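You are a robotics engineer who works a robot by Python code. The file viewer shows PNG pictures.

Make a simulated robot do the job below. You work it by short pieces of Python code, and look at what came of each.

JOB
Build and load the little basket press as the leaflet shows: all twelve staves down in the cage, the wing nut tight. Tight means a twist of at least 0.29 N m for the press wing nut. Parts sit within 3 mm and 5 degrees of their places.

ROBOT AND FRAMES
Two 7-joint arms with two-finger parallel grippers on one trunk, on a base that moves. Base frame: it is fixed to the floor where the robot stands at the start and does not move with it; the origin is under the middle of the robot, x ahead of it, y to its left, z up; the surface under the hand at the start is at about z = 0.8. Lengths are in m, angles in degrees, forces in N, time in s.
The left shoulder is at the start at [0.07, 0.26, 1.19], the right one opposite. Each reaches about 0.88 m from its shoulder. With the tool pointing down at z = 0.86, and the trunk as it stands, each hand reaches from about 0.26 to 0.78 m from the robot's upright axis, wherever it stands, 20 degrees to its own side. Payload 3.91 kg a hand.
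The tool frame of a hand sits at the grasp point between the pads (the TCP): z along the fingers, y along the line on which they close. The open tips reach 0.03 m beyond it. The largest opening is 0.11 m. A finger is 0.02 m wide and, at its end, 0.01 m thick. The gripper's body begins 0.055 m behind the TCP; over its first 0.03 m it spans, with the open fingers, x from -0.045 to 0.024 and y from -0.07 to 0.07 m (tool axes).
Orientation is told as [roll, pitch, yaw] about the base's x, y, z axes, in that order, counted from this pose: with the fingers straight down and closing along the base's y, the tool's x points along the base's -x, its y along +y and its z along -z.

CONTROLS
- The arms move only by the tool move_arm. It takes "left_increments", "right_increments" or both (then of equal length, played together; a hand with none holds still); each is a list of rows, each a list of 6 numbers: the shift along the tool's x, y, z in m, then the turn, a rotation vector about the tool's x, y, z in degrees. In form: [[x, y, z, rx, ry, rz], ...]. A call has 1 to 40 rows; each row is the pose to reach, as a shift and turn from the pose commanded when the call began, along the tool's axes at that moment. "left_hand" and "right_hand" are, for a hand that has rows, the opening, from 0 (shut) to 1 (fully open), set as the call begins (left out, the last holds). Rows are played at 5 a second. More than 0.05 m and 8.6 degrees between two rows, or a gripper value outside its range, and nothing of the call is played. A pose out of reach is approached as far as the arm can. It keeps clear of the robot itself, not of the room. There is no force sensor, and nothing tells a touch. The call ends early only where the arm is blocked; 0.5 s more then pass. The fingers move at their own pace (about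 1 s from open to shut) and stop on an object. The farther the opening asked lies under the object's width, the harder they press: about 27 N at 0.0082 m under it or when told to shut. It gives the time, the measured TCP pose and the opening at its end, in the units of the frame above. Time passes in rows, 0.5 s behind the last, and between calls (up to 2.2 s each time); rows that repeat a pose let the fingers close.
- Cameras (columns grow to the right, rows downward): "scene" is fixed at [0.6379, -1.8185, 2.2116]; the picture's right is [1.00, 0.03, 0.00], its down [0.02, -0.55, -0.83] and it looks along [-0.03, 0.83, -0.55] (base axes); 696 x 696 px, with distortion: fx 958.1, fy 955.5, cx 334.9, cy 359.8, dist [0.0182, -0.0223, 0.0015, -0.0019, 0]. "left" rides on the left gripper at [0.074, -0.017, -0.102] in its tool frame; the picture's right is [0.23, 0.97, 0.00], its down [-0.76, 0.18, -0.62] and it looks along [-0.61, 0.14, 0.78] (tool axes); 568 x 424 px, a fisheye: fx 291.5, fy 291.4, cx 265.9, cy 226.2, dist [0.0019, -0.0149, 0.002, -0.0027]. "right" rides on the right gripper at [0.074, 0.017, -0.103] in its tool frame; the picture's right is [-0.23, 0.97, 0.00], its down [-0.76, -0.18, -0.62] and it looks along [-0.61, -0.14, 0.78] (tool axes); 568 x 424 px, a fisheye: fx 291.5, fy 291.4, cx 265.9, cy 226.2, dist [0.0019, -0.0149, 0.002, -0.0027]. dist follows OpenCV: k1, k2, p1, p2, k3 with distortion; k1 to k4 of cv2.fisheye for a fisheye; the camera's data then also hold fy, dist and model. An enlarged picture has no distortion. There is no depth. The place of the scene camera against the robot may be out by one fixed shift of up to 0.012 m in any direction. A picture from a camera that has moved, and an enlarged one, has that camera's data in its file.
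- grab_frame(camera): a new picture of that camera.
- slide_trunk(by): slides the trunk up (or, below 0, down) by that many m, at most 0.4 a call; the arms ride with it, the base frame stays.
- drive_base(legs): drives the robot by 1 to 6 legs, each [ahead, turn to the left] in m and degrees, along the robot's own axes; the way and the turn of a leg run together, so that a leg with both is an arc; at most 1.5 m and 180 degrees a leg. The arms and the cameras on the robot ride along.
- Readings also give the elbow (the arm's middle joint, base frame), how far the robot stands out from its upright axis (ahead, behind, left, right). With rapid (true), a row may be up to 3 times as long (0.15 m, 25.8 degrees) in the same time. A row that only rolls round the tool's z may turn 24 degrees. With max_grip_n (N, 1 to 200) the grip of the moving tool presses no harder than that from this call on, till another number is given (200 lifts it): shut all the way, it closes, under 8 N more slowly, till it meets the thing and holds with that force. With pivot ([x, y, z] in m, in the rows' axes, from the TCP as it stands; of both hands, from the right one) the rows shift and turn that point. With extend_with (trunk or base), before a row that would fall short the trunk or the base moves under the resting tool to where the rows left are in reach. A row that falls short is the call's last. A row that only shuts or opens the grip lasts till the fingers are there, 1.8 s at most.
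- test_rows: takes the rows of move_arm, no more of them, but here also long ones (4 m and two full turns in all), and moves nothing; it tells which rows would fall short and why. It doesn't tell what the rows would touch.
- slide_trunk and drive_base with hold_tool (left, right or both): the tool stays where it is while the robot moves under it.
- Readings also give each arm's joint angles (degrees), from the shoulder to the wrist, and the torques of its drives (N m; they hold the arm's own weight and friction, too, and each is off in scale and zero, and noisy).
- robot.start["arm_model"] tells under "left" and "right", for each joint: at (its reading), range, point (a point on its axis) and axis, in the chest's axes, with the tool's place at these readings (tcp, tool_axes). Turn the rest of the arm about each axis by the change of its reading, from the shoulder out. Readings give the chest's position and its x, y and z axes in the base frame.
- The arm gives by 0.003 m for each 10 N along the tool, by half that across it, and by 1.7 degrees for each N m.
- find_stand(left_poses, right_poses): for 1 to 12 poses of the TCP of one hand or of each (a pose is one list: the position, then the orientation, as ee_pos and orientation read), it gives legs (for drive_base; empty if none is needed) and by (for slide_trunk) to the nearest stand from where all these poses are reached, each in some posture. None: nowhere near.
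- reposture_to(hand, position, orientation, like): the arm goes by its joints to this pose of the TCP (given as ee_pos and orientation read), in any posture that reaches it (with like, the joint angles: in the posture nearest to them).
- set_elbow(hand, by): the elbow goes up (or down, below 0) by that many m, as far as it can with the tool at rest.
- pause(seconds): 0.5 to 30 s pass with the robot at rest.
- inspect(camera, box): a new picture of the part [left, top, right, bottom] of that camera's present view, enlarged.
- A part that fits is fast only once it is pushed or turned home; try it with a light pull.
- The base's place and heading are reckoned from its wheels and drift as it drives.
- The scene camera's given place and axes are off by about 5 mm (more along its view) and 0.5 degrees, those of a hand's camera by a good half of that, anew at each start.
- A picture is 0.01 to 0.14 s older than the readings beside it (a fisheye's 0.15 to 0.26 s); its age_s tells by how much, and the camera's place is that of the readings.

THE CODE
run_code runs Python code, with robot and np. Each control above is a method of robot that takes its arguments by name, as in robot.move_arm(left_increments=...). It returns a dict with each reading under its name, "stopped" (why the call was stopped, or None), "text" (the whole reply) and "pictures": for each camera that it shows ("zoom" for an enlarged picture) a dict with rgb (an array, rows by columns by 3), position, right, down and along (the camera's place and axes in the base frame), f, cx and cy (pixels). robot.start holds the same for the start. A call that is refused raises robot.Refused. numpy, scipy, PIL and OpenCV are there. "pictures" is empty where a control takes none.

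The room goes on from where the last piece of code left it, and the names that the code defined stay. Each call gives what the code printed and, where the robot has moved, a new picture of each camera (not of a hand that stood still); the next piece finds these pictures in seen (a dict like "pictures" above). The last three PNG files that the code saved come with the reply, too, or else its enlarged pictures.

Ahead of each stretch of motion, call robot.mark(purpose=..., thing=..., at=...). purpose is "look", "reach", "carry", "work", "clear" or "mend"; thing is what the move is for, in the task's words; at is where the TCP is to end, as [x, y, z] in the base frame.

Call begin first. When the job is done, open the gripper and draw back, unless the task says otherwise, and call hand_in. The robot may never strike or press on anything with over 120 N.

Request:
begin()

```text
The code runs in /workdir/runs/start0.
time_s: 0.0
left_ee_pos: [0.5223, 0.3591, 1.1188]
left_orientation: [-0.1, -0.1, 0.0]
left_width: 0.1102
left_joint angles: [131.6, 39.9, -122.2, 96.4, -83.6, 30.1, 139.2]
left_joint torques: [18.22, -4.69, 6.68, -3.12, 0.28, 0.04, -0.04]
left_elbow: [0.307, 0.4828, 1.3798]
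right_ee_pos: [0.5824, -0.1219, 1.1572]
right_orientation: [-0.1, 0.0, -0.1]
right_width: 0.1101
right_joint angles: [126.5, 5.7, -116.3, 70.1, -83.6, 41.2, 148.1]
right_joint torques: [22.87, 2.26, 5.11, -4.15, -0.23, -0.06, 0.1]
right_elbow: [0.3807, -0.269, 1.405]
trunk travel left (down, up): [-0.7, 0.24]
robot x, y, heading: [0.0003, -0.0024, -0.0]
stands out: [0.636, 0.284, 0.566, 0.35]
chest position: [-0.0001, 0.0005, 1.1901]
chest axes: [[1.0, 0.0, -0.0002], [0.0, 1.0, -0.0001], [0.0002, 0.0001, 1.0]]
at 0 s; pictures: scene, right, left
```

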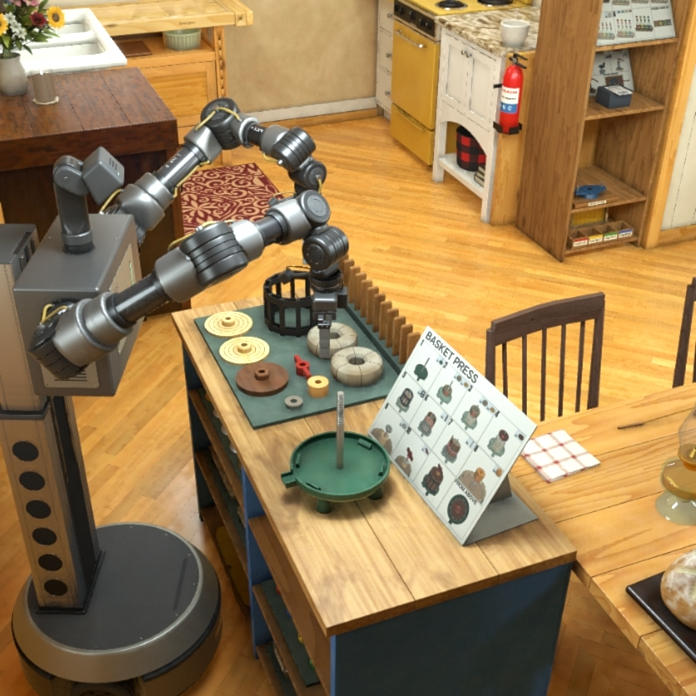

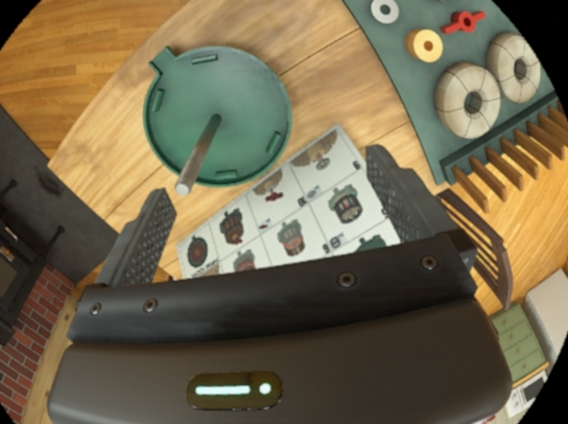

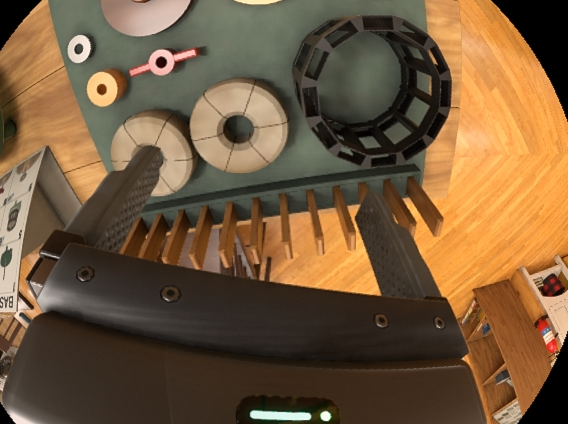

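```python
import numpy as np
from PIL import Image
print(robot.start.keys())
for k,v in robot.start['pictures'].items():
    print(k,{a:b for a,b in v.items() if a!='rgb'})
r=robot.inspect(camera='scene',box=[360,315,550,555]); Image.fromarray(r['pictures']['zoom']['rgb']).save('a.png'); print(r['text']); print(r['pictures']['zoom']['rgb'].shape)
r=robot.inspect(camera='scene',box=[190,240,430,440]); Image.fromarray(r['pictures']['zoom']['rgb']).save('b.png')
r=robot.inspect(camera='scene',box=[270,380,410,520]); Image.fromarray(r['pictures']['zoom']['rgb']).save('c.png')
print(robot.start['arm_model'])
```

```text
dict_keys(['stopped', 'text', 'time_s', 'left_ee_pos', 'left_orientation', 'left_width', 'left_joint angles', 'left_joint torques', 'left_elbow', 'right_ee_pos', 'right_orientation', 'right_width', 'right_joint angles', 'right_joint torques', 'right_elbow', 'trunk travel left (down, up)', 'robot x, y, heading', 'stands out', 'chest position', 'chest axes', 'pictures', 'arm_model'])
scene {'position': array([ 0.6379, -1.8185,  2.2116]), 'right': array([0.9995, 0.0304, 0.    ]), 'down': array([ 0.0168, -0.5536, -0.8326]), 'along': array([-0.0253,  0.8322, -0.5539]), 'f': 958.1, 'cx': 334.9, 'cy': 359.8, 'fy': 955.5, 'dist': array([ 0.0182, -0.0223,  0.0015, -0.0019,  0.    ]), 'model': 'radial', 'age_s': 0.106}
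right {'position': array([ 0.5087, -0.1048,  1.2601]), 'right': array([ 2.276e-01,  9.738e-01, -5.000e-04]), 'down': array([ 0.7619, -0.1777,  0.6228]), 'along': array([ 0.6063, -0.1421, -0.7824]), 'f': 291.5, 'cx': 265.9, 'cy': 226.2, 'fy': 291.4, 'dist': array([ 0.0019, -0.0149,  0.002 , -0.0027]), 'model': 'fisheye', 'age_s': 0.204}
left {'position': array([0.4466, 0.3423, 1.2205]), 'right': array([-0.226 ,  0.9741, -0.0012]), 'down': array([0.7607, 0.1774, 0.6243]), 'along': array([ 0.6085,  0.1402, -0.7811]), 'f': 291.5, 'cx': 265.9, 'cy': 226.2, 'fy': 291.4, 'dist': array([ 0.0019, -0.0149,  0.002 , -0.0027]), 'model': 'fisheye', 'age_s': 0.217}
2.90 times; it has an f, cx and cy of its own
(696, 696, 3)
{'left': {'at': [131.57, 39.92, -122.16, 96.37, -83.65, 30.11, 139.23], 'range': [[-66.0, 170.0], [-23.0, 147.0], [-147.0, 147.0], [2.0, 144.0], [-84.0, 84.0], [-115.0, 115.0], [-172.0, 172.0]], 'point': [[0.0698, 0.1876, 0.0001], [0.0698, 0.26, 0.0001], [0.1349, 0.3328, 0.0579], [0.3104, 0.4827, 0.1916], [0.4911, 0.3339, 0.1854], [0.5207, 0.3593, 0.1183], [0.5207, 0.3592, 0.0633]], 'axis': [[0.0, -1.0, -0.0001], [-0.6637, -0.0001, 0.748], [-0.5736, -0.6416, -0.5091], [0.3065, 0.4083, -0.8599], [-0.6543, -0.5657, -0.5018], [-0.6532, 0.7572, -0.0019], [-0.0014, 0.0013, 1.0]], 'slides': [False, False, False, False, False, False, False], 'tcp': [0.5209, 0.359, -0.0717], 'tool_axes': [[-1.0, -0.0003, -0.0014], [-0.0003, 1.0, -0.0013], [0.0014, -0.0013, -1.0]]}, 'right': {'at': [126.46, 5.66, -116.27, 70.11, -83.65, 41.24, 148.15], 'range': [[-66.0, 170.0], [-23.0, 147.0], [-147.0, 147.0], [2.0, 144.0], [-84.0, 84.0], [-115.0, 115.0], [-172.0, 172.0]], 'point': [[0.0698, -0.1879, 0.0001], [0.0698, -0.2603, 0.0001], [0.1606, -0.2715, 0.0672], [0.383, -0.27, 0.2145], [0.5389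, -0.0954, 0.2154], [0.5823, -0.1224, 0.1572], [0.5823, -0.1224, 0.1022]], 'axis': [[0.0, -1.0, -0.0001], [0.5944, 0.0001, -0.8042], [0.8003, -0.0988, 0.5915], [-0.4979, 0.4404, 0.7471], [0.6388, -0.3965, 0.6593], [0.5279, 0.8493, -0.0007], [-0.0002, -0.0007, -1.0]], 'slides': [False, False, False, False, False, False, False], 'tcp': [0.5823, -0.1225, -0.0328], 'tool_axes': [[-1.0, 0.0002, 0.0002], [0.0002, 1.0, -0.0007], [-0.0002, -0.0007, -1.0]]}}
at 0 s; pictures: a.png, b.png, c.png
```

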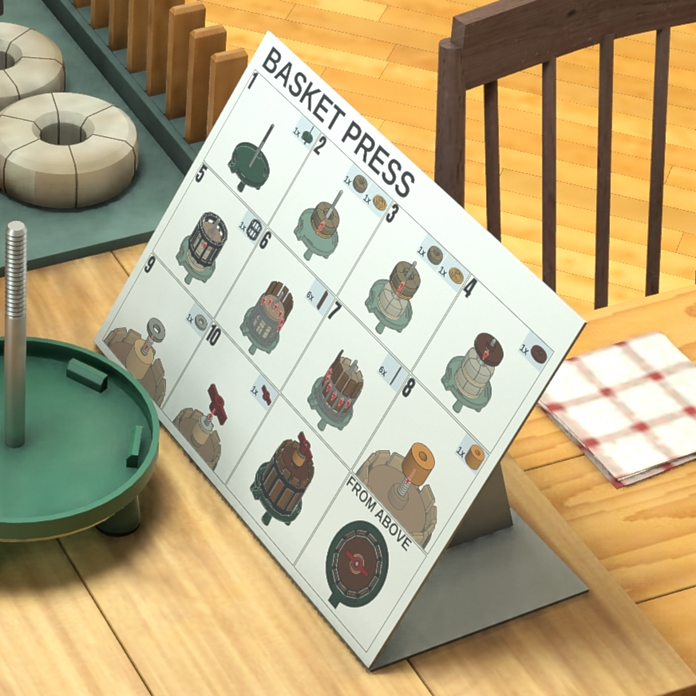

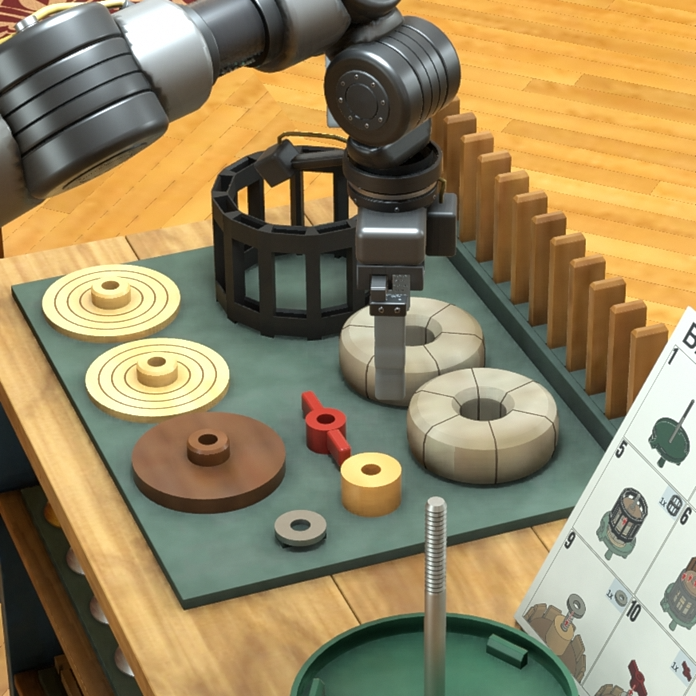

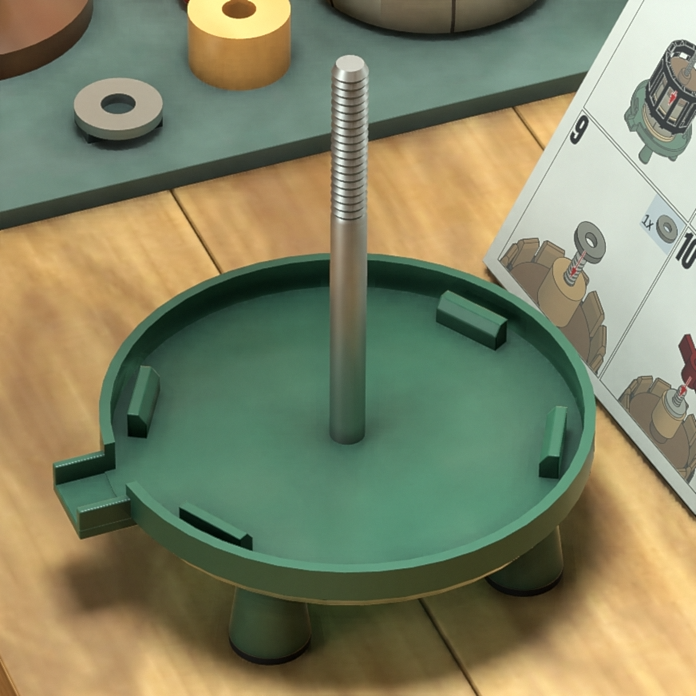

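```python
import cv2
def zoom(cam,box,name=None):
    r=robot.inspect(camera=cam,box=[int(b) for b in box]); p=r['pictures']['zoom']
    if name: Image.fromarray(p['rgb']).save(name)
    return p
def ray(p,u,v):
    u=np.atleast_1d(np.array(u,float)); v=np.atleast_1d(np.array(v,float))
    fx=p['f']; fy=p.get('fy',fx)
    K=np.array([[fx,0,p['cx']],[0,fy,p['cy']],[0,0,1.]])
    pts=np.stack([u,v],-1).reshape(-1,1,2)
    m=p.get('model')
    if m=='fisheye':
        xd=(u-p['cx'])/fx; yd=(v-p['cy'])/fy; td=np.hypot(xd,yd); k=p['dist']; t=td.copy()
        for _ in range(20):
            f=t*(1+k[0]*t**2+k[1]*t**4+k[2]*t**6+k[3]*t**8)-td
            df=1+3*k[0]*t**2+5*k[1]*t**4+7*k[2]*t**6+9*k[3]*t**8
            t=t-f/df
        s=np.sin(t)/np.maximum(td,1e-9)
        d=np.stack([xd*s,yd*s,np.cos(t)],-1)
    elif m=='radial':
        n=cv2.undistortPoints(pts,K,np.array(p['dist'])).reshape(-1,2); d=np.c_[n,np.ones(len(n))]
    else:
        d=np.stack([(u-p['cx'])/fx,(v-p['cy'])/fy,np.ones(len(u))],-1)
    R=camR(p)
    d=d@R.T
    d/=np.linalg.norm(d,axis=1,keepdims=True)
    return d[0] if len(d)==1 else d
def camR(p):
    R=np.stack([p['right'],p['down'],p['along']],1)
    U,_,Vt=np.linalg.svd(R); return U@Vt
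def proj(p,X):
    X=np.atleast_2d(np.array(X,float)); c=(X-p['position'])@camR(p)
    fx=p['f']; fy=p.get('fy',fx); m=p.get('model')
    if m=='fisheye':
        r=np.hypot(c[:,0],c[:,1]); t=np.arctan2(r,c[:,2]); k=p['dist']
        td=t*(1+k[0]*t**2+k[1]*t**4+k[2]*t**6+k[3]*t**8)
        x=c[:,0]/np.maximum(r,1e-12)*td; y=c[:,1]/np.maximum(r,1e-12)*td
    else:
        x=c[:,0]/c[:,2]; y=c[:,1]/c[:,2]
        if m=='radial':
            k1,k2,p1,p2,k3=p['dist']; r2=x*x+y*y; s=1+k1*r2+k2*r2**2+k3*r2**3
            x,y=x*s+2*p1*x*y+p2*(r2+2*x*x), y*s+p1*(r2+2*y*y)+2*p2*x*y
    o=np.stack([fx*x+p['cx'],fy*y+p['cy']],-1)
    return o[0] if len(o)==1 else o
def onz(p,u,v,z):
    d=np.atleast_2d(ray(p,u,v)); t=(z-p['position'][2])/d[:,2]; o=p['position']+d*t[:,None]
    return o[0] if len(o)==1 else o
def tri(obs):
    A=np.zeros((3,3)); b=np.zeros(3); L=[]
    for p,u,v in obs:
        d=ray(p,u,v); M=np.eye(3)-np.outer(d,d); A+=M; b+=M@p['position']; L.append((M,p['position']))
    X=np.linalg.solve(A,b)
    return X,[np.linalg.norm(M@(X-c)) for M,c in L]
np.set_printoptions(precision=4,suppress=True,linewidth=160)
pa=zoom('scene',[360,315,550,555])
print({a:b for a,b in pa.items() if a!='rgb'})
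# leaflet corners in pa
cs=np.array([[268,31],[587,323],[369,669],[95,344]],float)
rays=ray(pa,cs[:,0],cs[:,1])
W,H=1800,1500
S=robot.start['pictures']['scene']
out=np.zeros((H,W,3),np.uint8); best=np.full((H,W),1e9)
for cx_,cy_ in [(420,370),(470,400),(500,430),(400,430),(440,460),(470,500),(440,410)]:
    p=zoom('scene',[cx_-55,cy_-55,cx_+55,cy_+55])
    uv=proj(p,pa['position']+rays)
    Hm=cv2.getPerspectiveTransform(np.float32([[0,0],[W,0],[W,H],[0,H]]),np.float32(uv))
    gx,gy=np.meshgrid(np.arange(W),np.arange(H)); q=np.stack([gx,gy,np.ones_like(gx)],-1)@Hm.T; q=q[...,:2]/q[...,2:]
    im=cv2.remap(p['rgb'],q[...,0].astype(np.float32),q[...,1].astype(np.float32),cv2.INTER_CUBIC)
    dd=np.abs(q-348).max(-1); m=dd<best; out[m]=im[m]; best[m]=dd[m]
Image.fromarray(out[100:600]).save('a.png');Image.fromarray(out[570:1060]).save('b.png');Image.fromarray(out[1000:]).save('c.png')
```

```text
{'position': array([ 0.6379, -1.8185,  2.2116]), 'right': array([0.9995, 0.0304, 0.    ]), 'down': array([ 0.0168, -0.5536, -0.8326]), 'along': array([-0.0253,  0.8322, -0.5539]), 'f': 2773.9, 'cx': 0.1, 'cy': 130.2, 'age_s': 0.106}
at 0 s; pictures: a.png, b.png, c.png
```

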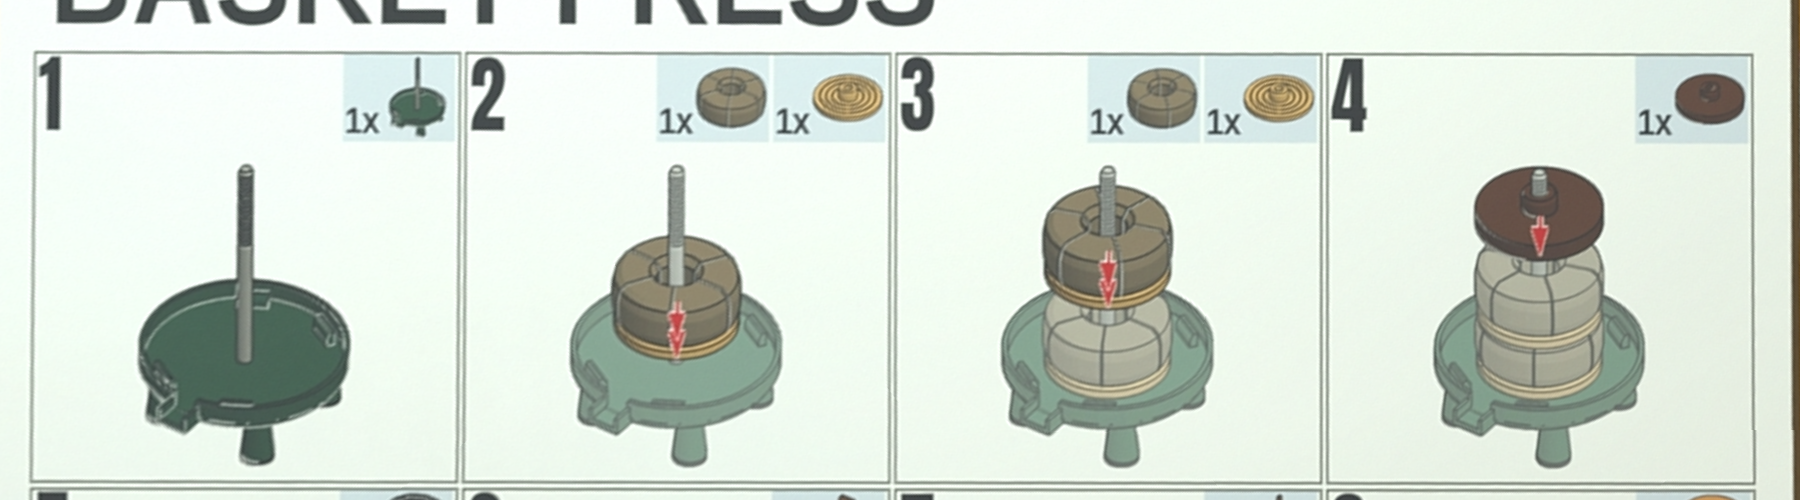

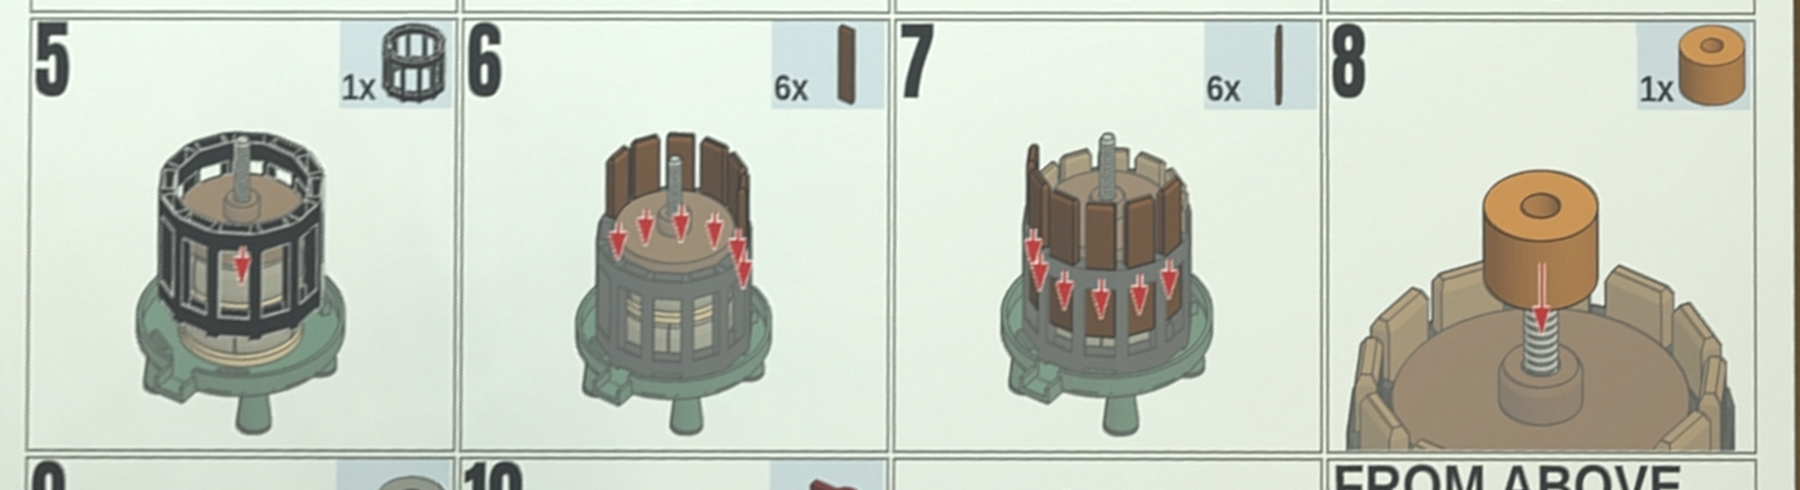

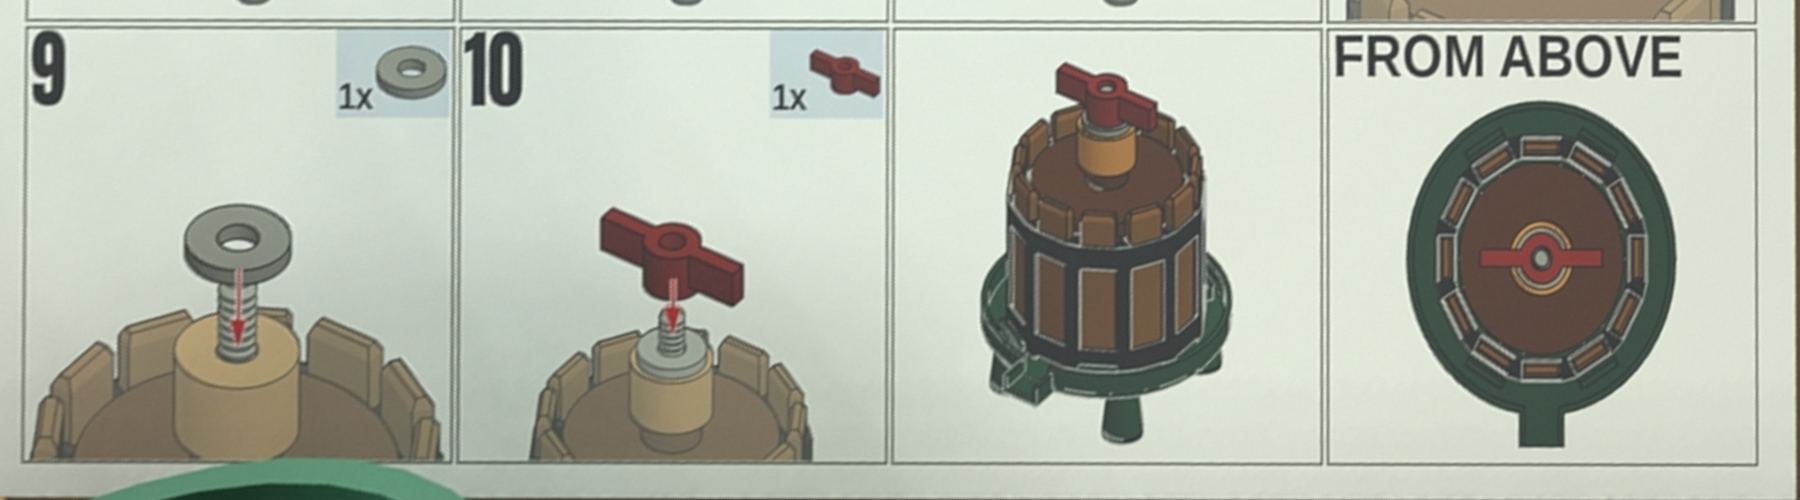

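```python
Z={}
Z['r_base']=zoom('right',[125,30,305,210],'a.png')
Z['r_parts']=zoom('right',[350,0,568,218],'b.png')
Z['l_cage']=zoom('left',[280,0,470,190],'c.png')
for k,p in Z.items(): print(k,p['rgb'].shape,{a:b for a,b in p.items() if a!='rgb'})
```

```text
r_base (568, 568, 3) {'position': array([ 0.5087, -0.1048,  1.2601]), 'right': array([ 0.2276,  0.9738, -0.0005]), 'down': array([ 0.7619, -0.1777,  0.6228]), 'along': array([ 0.6063, -0.1421, -0.7824]), 'f': 676.7, 'cx': 446.7, 'cy': 605.6, 'age_s': 0.204}
r_parts (568, 568, 3) {'position': array([ 0.5087, -0.1048,  1.2601]), 'right': array([ 0.2276,  0.9738, -0.0005]), 'down': array([ 0.7619, -0.1777,  0.6228]), 'along': array([ 0.6063, -0.1421, -0.7824]), 'f': 268.5, 'cx': -8.0, 'cy': 575.6, 'age_s': 0.204}
l_cage (568, 568, 3) {'position': array([0.4466, 0.3423, 1.2205]), 'right': array([-0.226 ,  0.9741, -0.0012]), 'down': array([0.7607, 0.1774, 0.6243]), 'along': array([ 0.6085,  0.1402, -0.7811]), 'f': 466.8, 'cx': -10.0, 'cy': 626.0, 'age_s': 0.217}
at 0 s; pictures: a.png, b.png, c.png
```

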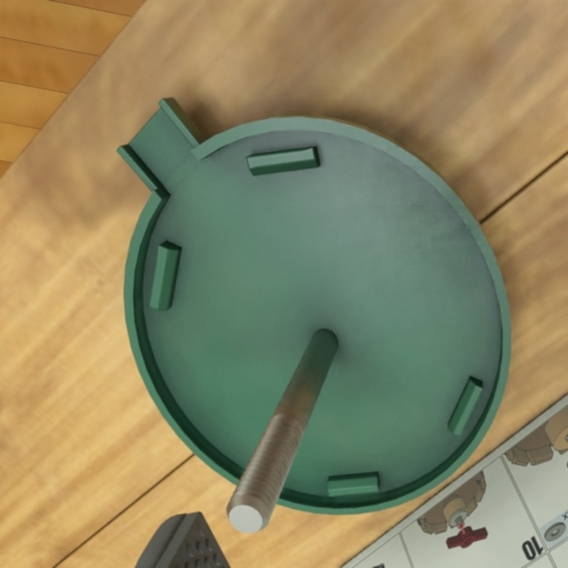

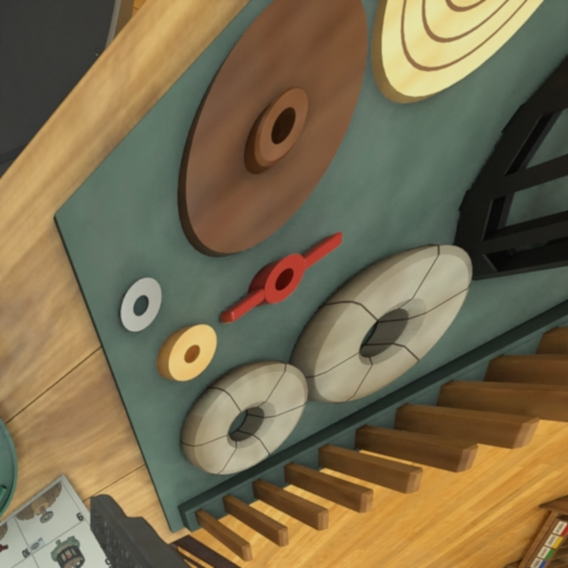

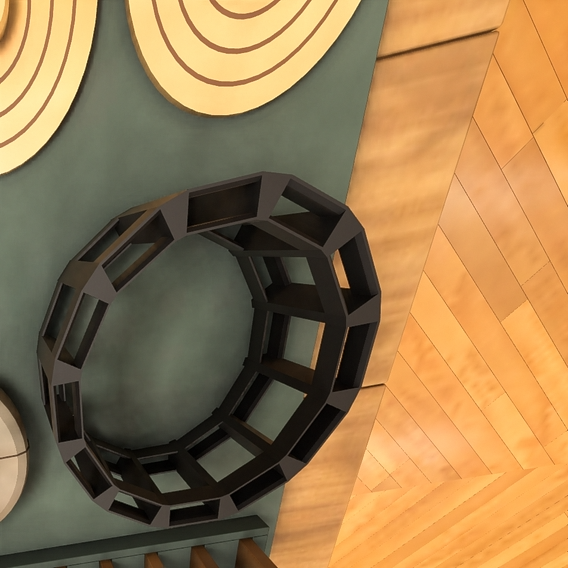

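```python
Z['s_cage']=zoom('scene',[245,250,355,360],'a.png')
Z['s_small']=zoom('scene',[230,325,340,435],'b.png')
Z['s_staves']=zoom('scene',[320,250,436,390],'c.png')
for k in ['s_cage','s_small','s_staves']: print(k,Z[k]['rgb'].shape,Z[k]['f'],Z[k]['cx'],Z[k]['cy'])
```

```text
s_cage (696, 696, 3) 6045.8 567.8 694.9
s_small (696, 696, 3) 6045.8 662.5 220.4
s_staves (696, 696, 3) 4749.2 134.1 545.8
at 0 s; pictures: a.png, b.png, c.png
```

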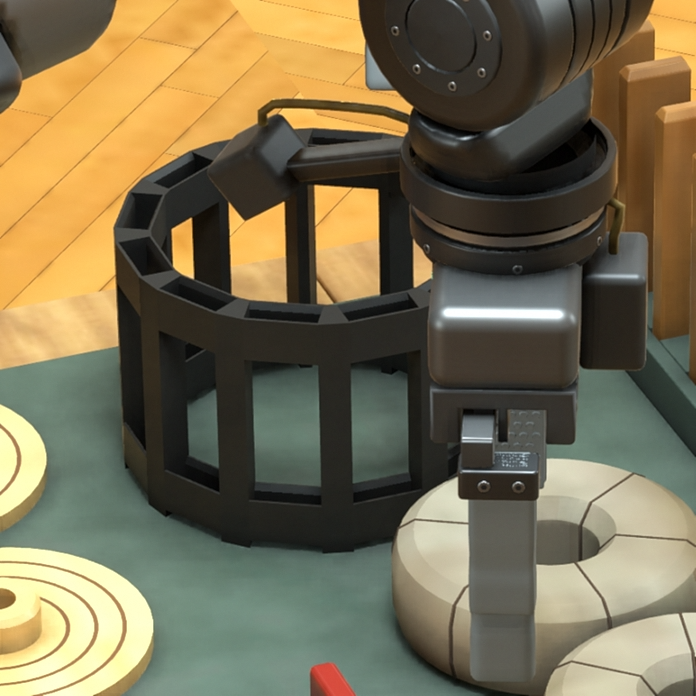

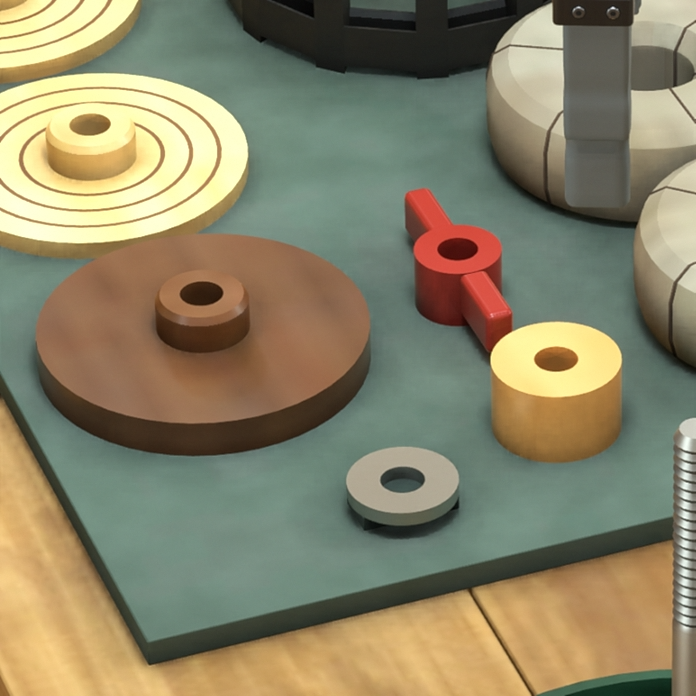

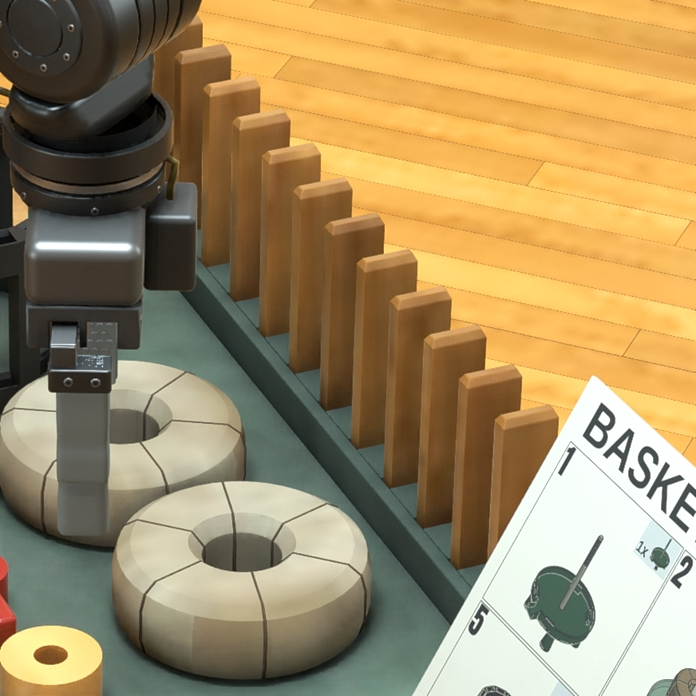

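```python
Z['l_small']=zoom('left',[60,0,210,150],'a.png')
Z['l_bags']=zoom('left',[105,50,295,240],'b.png')
Z['l_staves']=zoom('left',[210,130,450,290],'c.png')
for k in ['l_small','l_bags','l_staves']: print(k,Z[k]['rgb'].shape,Z[k]['f'],Z[k]['cx'],Z[k]['cy'])
```

```text
l_small (568, 568, 3) 526.0 659.4 710.5
l_bags (568, 568, 3) 668.1 488.5 532.3
l_staves (568, 568, 3) 585.0 117.9 325.4
at 0 s; pictures: a.png, b.png, c.png
```

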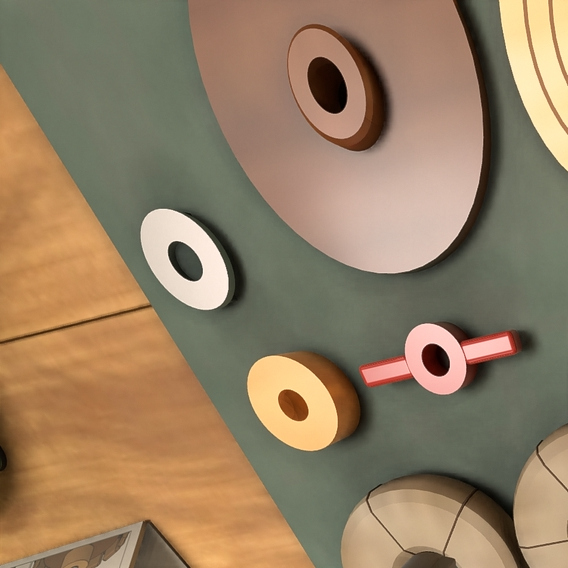

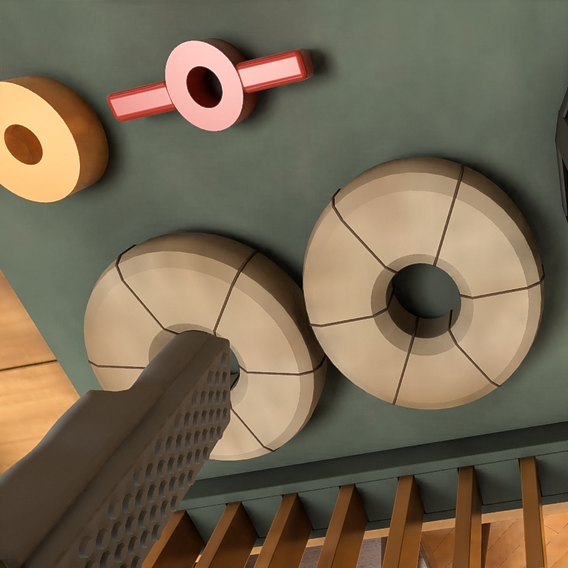

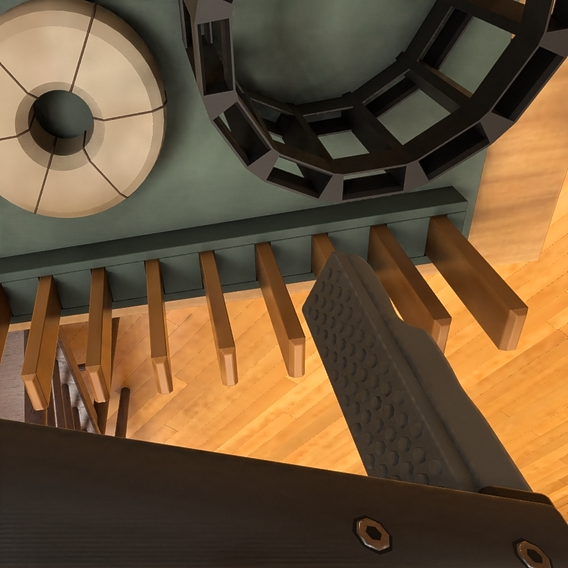

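```python
Z['s_base']=zoom('scene',[270,380,410,520])
Z['s_all']=zoom('scene',[190,240,430,440])
pts={
'washer':[('s_small',402,480),('l_small',185,261),('r_parts',141,305)],
'block':[('s_small',556,359),('l_small',293,405),('r_parts',192,354)],
'nut':[('s_small',457,248),('l_small',435,359),('r_parts',285,279)],
'plate':[('s_small',202,293),('l_small',327,85),('r_parts',283,125)],
'rodtop':[('s_base',350,63),('r_base',246,518)],
'rodbot':[('s_base',347,433),('r_base',325,342)],
'matcorner':[('s_small',149,643),('r_parts',55,216)],
}
for k,o in pts.items():
    X,e=tri([(Z[a],u,v) for a,u,v in o]); print(k,X,np.array(e))
    if len(o)==3:
        for i,j in [(0,1),(0,2),(1,2)]:
            X,e=tri([(Z[a],u,v) for a,u,v in [o[i],o[j]]]); print('   ',i,j,X,np.array(e))
```

```text
washer [0.4908 0.0742 0.8276] [0.0116 0.0047 0.0073]
    0 1 [0.4871 0.0761 0.8286] [0.008 0.008]
    0 2 [0.4889 0.0689 0.8335] [0.0092 0.0092]
    1 2 [0.4967 0.0737 0.8238] [0.0011 0.0011]
block [0.5482 0.1303 0.8474] [0.0116 0.0049 0.0077]
    0 1 [0.5441 0.133  0.8486] [0.0078 0.0078]
    0 2 [0.5456 0.1173 0.8605] [0.0086 0.0086]
    1 2 [0.555  0.1301 0.8423] [0.0011 0.0011]
nut [0.5046 0.2158 0.8414] [0.0121 0.0046 0.0081]
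    0 1 [0.5004 0.2173 0.8432] [0.0081 0.0081]
    0 2 [0.503  0.2003 0.8551] [0.0094 0.0094]
    1 2 [0.511  0.2163 0.8368] [0.0015 0.0015]
plate [0.4044 0.1725 0.8449] [0.0117 0.0044 0.0074]
    0 1 [0.4009 0.1731 0.8467] [0.008 0.008]
    0 2 [0.4022 0.1728 0.8447] [0.0096 0.0096]
    1 2 [0.4099 0.1721 0.8422] [0.0014 0.0014]
rodtop [ 0.6058 -0.2015  1.0568] [0.0061 0.0061]
rodbot [ 0.6068 -0.2034  0.8571] [0.0074 0.0074]
matcorner [ 0.3988 -0.0142  0.8128] [0.0099 0.0099]
at 0 s; pictures: 022_zoom.png, 023_zoom.png
```

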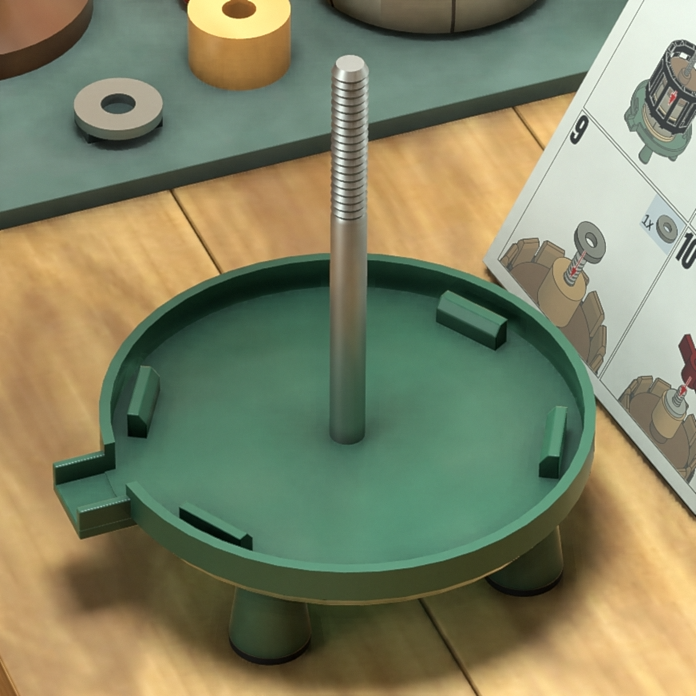

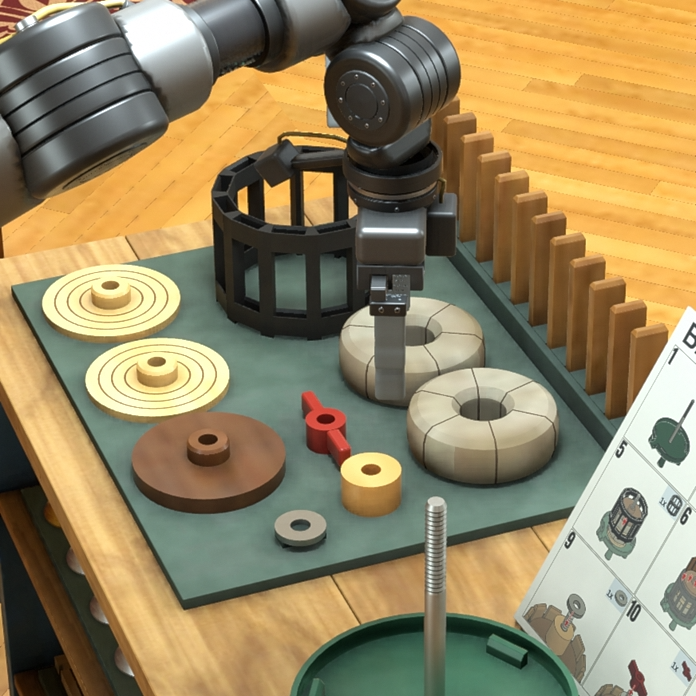

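```python
import time
from scipy.spatial.transform import Rotation as Rot
from scipy.optimize import least_squares
# rough correction of scene cam by hand-cam points
obs=[];
for k in ['washer','block','nut','plate']:
    o=pts[k]; X,e=tri([(Z[a],u,v) for a,u,v in o[1:]]); obs.append((X,o[0]))
def corr(p,x):
    q=dict(p); R=Rot.from_rotvec(x[3:6]).as_matrix()@camR(p)
    q['position']=p['position']+x[:3]; q['right'],q['down'],q['along']=R.T; return q
def res(x):
    r=[]
    for X,(a,u,v) in obs: r+=list((proj(corr(Z[a],x),X)-[u,v])/4)
    for k in ['rodtop','rodbot','matcorner']:
        o=pts[k]; X,e=tri([(corr(Z[o[0][0]],x),*o[0][1:]),(Z[o[1][0]],*o[1][1:])]); r.append(e[0]/0.001)
    # right finger (near one) tip: outer bottom edge
    tip=np.array(robot.start['right_ee_pos'])+[0,-0.065,-0.03]
    r+=list((proj(corr(Z['s_cage'],x),tip)-[504,681])/5)
    return np.r_[r,x[:3]/0.009,x[3:]/0.008]
s=least_squares(res,np.zeros(6)); xs=s.x; print(xs,res(xs))
C=lambda k:corr(Z[k],xs)
for k,o in pts.items():
    X,e=tri([((C(a) if a[0]=='s' else Z[a]),u,v) for a,u,v in o]); print(k,X,np.array(e))
zm=0.81
for n,(u,v) in dict(matc=(183,601),matfar=(12,286),matright=(570,514)).items(): print(n,onz(C('s_all'),u,v,zm))
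Sc=corr(S,xs)
for n,(u,v) in dict(t1=(173,313),t2=(328,628),t3=(577,553)).items(): print(n,onz(Sc,u,v,0.803))
for n,(u,v,z) in dict(mat1=(110,286,0.832),mat2=(157,362,0.832),bag1=(483,404,0.856),bag2=(413,332,0.856)).items(): print(n,onz(C('s_all'),u,v,z))
print('stave top',tri([(C('s_staves'),202,50),(Z['l_staves'],443,335)]),tri([(C('s_staves'),202,50),(Z['l_staves'],515,328)]))
```

```text
[ 0.0026  0.      0.001  -0.0021 -0.0061 -0.0036] [-0.1756 -0.035   0.2847  0.3497  0.2223 -0.1439 -0.6379 -0.0517  0.1331  0.0402  0.7888 -0.1231 -0.3468  0.2886  0.0013  0.113  -0.262  -0.7669 -0.4462]
washer [0.4968 0.0737 0.8237] [0.0002 0.0012 0.001 ]
block [0.5548 0.1302 0.8427] [0.0003 0.001  0.0012]
nut [0.5109 0.2162 0.8367] [0.0003 0.0013 0.0016]
plate [0.4103 0.1721 0.8422] [0.0007 0.0018 0.0011]
rodtop [ 0.6156 -0.2037  1.0509] [0.0001 0.0001]
rodbot [ 0.6162 -0.204   0.85  ] [0. 0.]
matcorner [ 0.4073 -0.0143  0.8093] [0.0008 0.0008]
matc [ 0.4062 -0.0162  0.81  ]
matfar [0.1923 0.4735 0.81  ]
matright [0.7261 0.1165 0.81  ]
t1 [0.1254 0.5136 0.803 ]
t2 [ 0.6041 -0.6111  0.803 ]
t3 [ 1.1043 -0.4013  0.803 ]
mat1 [0.2926 0.441  0.832 ]
mat2 [0.3514 0.3094 0.832 ]
bag1 [0.6497 0.215  0.856 ]
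bag2 [0.5848 0.3313 0.856 ]
stave top (array([0.6226, 0.5857, 0.9457]), [np.float64(0.00041983069214894146), np.float64(0.0004198306921488076)]) (array([0.624 , 0.6551, 0.9124]), [np.float64(0.0039047787988356654), np.float64(0.0039047787988361845)])
at 0 s; pictures: none, as the robot has not moved
```

```python
AM=robot.start['arm_model']
def rotm(a,t):
    K=np.array([[0,-a[2],a[1]],[a[2],0,-a[0]],[-a[1],a[0],0]]); return np.eye(3)+np.sin(t)*K+(1-np.cos(t))*K@K
class Arm:
    def __init__(s,side):
        m=AM[side]; s.at=np.radians(m['at']); s.rng=np.radians(m['range']); s.P=np.array(m['point']); s.A=np.array(m['axis']); s.A/=np.linalg.norm(s.A,axis=1,keepdims=True)
        s.tcp=np.array(m['tcp']); T=np.array(m['tool_axes']).T; U,_,V=np.linalg.svd(T); s.T=U@V
    def fk(s,q,full=False):
        R=np.eye(3); t=np.zeros(3); Ps=[];As=[]
        for i in range(7):
            Ps.append(R@s.P[i]+t); As.append(R@s.A[i])
            Ri=rotm(s.A[i],q[i]-s.at[i]); t=t+R@(s.P[i]-Ri@s.P[i]); R=R@Ri
        p=R@s.tcp+t
        return (p,R@s.T,np.array(Ps),np.array(As)) if full else (p,R@s.T)
    def ik(s,p,R,q0,margin=0.0,it=80):
        q=np.array(q0,float); lo=s.rng[:,0]+margin; hi=s.rng[:,1]-margin; q=np.clip(q,lo,hi)
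        for k in range(it):
            pp,RR,Ps,As=s.fk(q,True)
            e=np.r_[p-pp,0.3*Rot.from_matrix(R@RR.T).as_rotvec()]
            if np.linalg.norm(e)<2e-4: return q,0.0
            J=np.r_[np.cross(As,pp-Ps).T,0.3*As.T]
            free=np.ones(7,bool)
            for _ in range(3):
                Jf=J*free; dq=Jf.T@np.linalg.solve(Jf@Jf.T+1e-4*np.eye(6),e)
                bad=((q<=lo+1e-6)&(dq<0))|((q>=hi-1e-6)&(dq>0))
                if not bad.any(): break
                free&=~bad
            dq*=min(1,0.3/max(np.abs(dq).max(),1e-9)); q=np.clip(q+dq,lo,hi)
        return q,np.linalg.norm(e)
ARM={k:Arm(k) for k in ['left','right']}
R0=np.diag([-1.,1,-1])
def Rz(d): return Rot.from_euler('z',d,degrees=True).as_matrix()
def Ry(d): return Rot.from_euler('y',d,degrees=True).as_matrix()
def Rx(d): return Rot.from_euler('x',d,degrees=True).as_matrix()
def ori2R(o): return Rot.from_euler('xyz',o,degrees=True).as_matrix()@R0
def R2ori(R): return Rot.from_matrix(R@R0.T).as_euler('xyz',degrees=True)
def toolR(yaw,tilt=0): return Rz(yaw)@Ry(-tilt)@R0   # tilt>0: fingers point toward heading 'yaw', camera underneath
print(toolR(0,35))
th=23.2; U=np.array([np.cos(np.radians(th)),np.sin(np.radians(th)),0]); V=np.array([-U[1],U[0],0])
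def uv(u,v,z): return U*u+V*v+np.array([0,0,z])
P0=np.array([0.6156,-0.2037,0.85])
for side in ['left','right']:
    poses=[list(uv(0.803,0.33,0.95))+[0,0,th],list(uv(0.803,0.33,1.1))+[0,0,th],list(uv(0.803,-0.105,0.95))+[0,0,th],list(P0+[0.08,0,0.27])+[0,0,-70],list(P0+[0,-0.08,0.27])+[0,0,0],list(P0+[0,-0.08,0.14])+[0,0,0],
      list(uv(0.443,0.29,0.84))+list(R2ori(toolR(th+20,35))),list(P0+[0,0,0.03])+list(R2ori(toolR(-20,35)))]
    poses=[[float(x) for x in p] for p in poses]
    try:
        r=robot.find_stand(**{side+'_poses':poses}); print(side,r['text'])
    except Exception as e: print(e)
```

```text
[[-0.8192  0.      0.5736]
 [ 0.      1.      0.    ]
 [-0.5736  0.     -0.8192]]
left legs: [[0.0, -30.0]]
by: 0.1
right legs: [[0.0, -45.0], [-0.1061, 0.0], [0.0, 135.0]]
by: 0.0
at 0 s; pictures: scene
```

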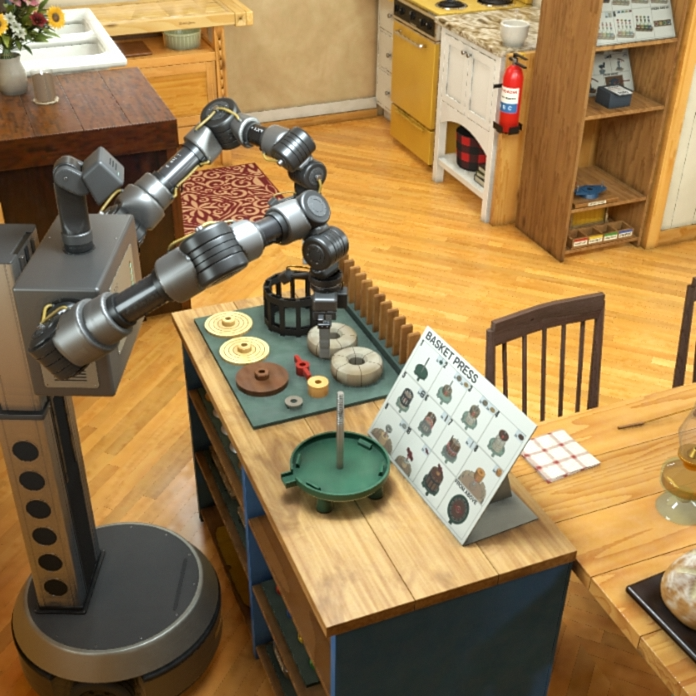

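```python
rng_=np.random.default_rng(0)
def tochest(p,R,stand):
    x,y,h,z=stand; Rb=Rz(h); return Rb.T@(np.array(p)-[x,y,z]),Rb.T@R
def solve(side,p,R,stand,margin=3,n=6,q0=None):
    A=ARM[side]; pc,Rc=tochest(p,R,stand); best=(None,9)
    for i in range(n):
        qi=(A.at if q0 is None else q0).copy()
        if i>0: qi=qi+rng_.normal(0,0.5,7)
        # set j7 near
        _,RR=A.fk(qi); d=Rot.from_matrix(RR.T@Rc).as_rotvec()[2]
        sg=np.sign(A.A[6]@A.T[:,2]); qi[6]=(qi[6]+sg*d+np.pi)%(2*np.pi)-np.pi
        q,e=A.ik(pc,Rc,qi,np.radians(margin))
        if e<best[1]: best=(q,e)
        if e==0: break
    return best
def keyposes():
    K={}
    K['st12']=(uv(0.803,0.33,0.955),toolR(th)); K['st12up']=(uv(0.803,0.33,1.02),toolR(th)); K['st1']=(uv(0.803,-0.105,0.955),toolR(th))
    d=np.array([0.6,-0.8,0])
    K['farhi']=(P0+d*0.08+[0,0,0.28],toolR(0)); K['farlo']=(P0+d*0.08+[0,0,0.145],toolR(0))
    K['nearhi']=(P0-d*0.08+[0,0,0.28],toolR(0)); K['nut']=(P0+[0,0,0.2],toolR(0))
    K['cage']=(uv(0.57,0.245,0.94),toolR(0)); K['washer']=(np.array([0.497,0.074,0.84]),toolR(0))
    return K
t0=time.time()
for h in [-20,-30,-40,-50]:
  for z in [1.14,1.24,1.34]:
    st=(0,0,h,z); print(h,z,{k:round(solve('left',p,R,st,n=3)[1]*1000) for k,(p,R) in keyposes().items()})
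print(time.time()-t0)
```

```text
-20 1.14 {'st12': 36, 'st12up': 287, 'st1': 0, 'farhi': 75, 'farlo': 55, 'nearhi': 0, 'nut': 4, 'cage': 123, 'washer': 0}
-20 1.24 {'st12': 0, 'st12up': 8, 'st1': 0, 'farhi': 58, 'farlo': 53, 'nearhi': 0, 'nut': 0, 'cage': 0, 'washer': 0}
-20 1.34 {'st12': 0, 'st12up': 0, 'st1': 96, 'farhi': 53, 'farlo': 60, 'nearhi': 27, 'nut': 0, 'cage': 0, 'washer': 0}
-30 1.14 {'st12': 0, 'st12up': 341, 'st1': 0, 'farhi': 49, 'farlo': 20, 'nearhi': 26, 'nut': 1, 'cage': 0, 'washer': 80}
-30 1.24 {'st12': 0, 'st12up': 0, 'st1': 0, 'farhi': 25, 'farlo': 13, 'nearhi': 51, 'nut': 0, 'cage': 0, 'washer': 47}
-30 1.34 {'st12': 0, 'st12up': 9, 'st1': 97, 'farhi': 14, 'farlo': 18, 'nearhi': 58, 'nut': 0, 'cage': 0, 'washer': 2}
-40 1.14 {'st12': 0, 'st12up': 0, 'st1': 0, 'farhi': 47, 'farlo': 0, 'nearhi': 7, 'nut': 0, 'cage': 0, 'washer': 0}
-40 1.24 {'st12': 0, 'st12up': 0, 'st1': 0, 'farhi': 0, 'farlo': 0, 'nearhi': 77, 'nut': 0, 'cage': 0, 'washer': 0}
-40 1.34 {'st12': 0, 'st12up': 0, 'st1': 107, 'farhi': 0, 'farlo': 0, 'nearhi': 0, 'nut': 0, 'cage': 0, 'washer': 5}
-50 1.14 {'st12': 0, 'st12up': 0, 'st1': 159, 'farhi': 5, 'farlo': 9, 'nearhi': 0, 'nut': 0, 'cage': 0, 'washer': 21}
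-50 1.24 {'st12': 17, 'st12up': 25, 'st1': 127, 'farhi': 11, 'farlo': 0, 'nearhi': 0, 'nut': 0, 'cage': 0, 'washer': 0}
-50 1.34 {'st12': 0, 'st12up': 0, 'st1': 0, 'farhi': 0, 'farlo': 0, 'nearhi': 0, 'nut': 0, 'cage': 180, 'washer': 0}
11.463112592697144
at 0 s; pictures: none, as the robot has not moved
```

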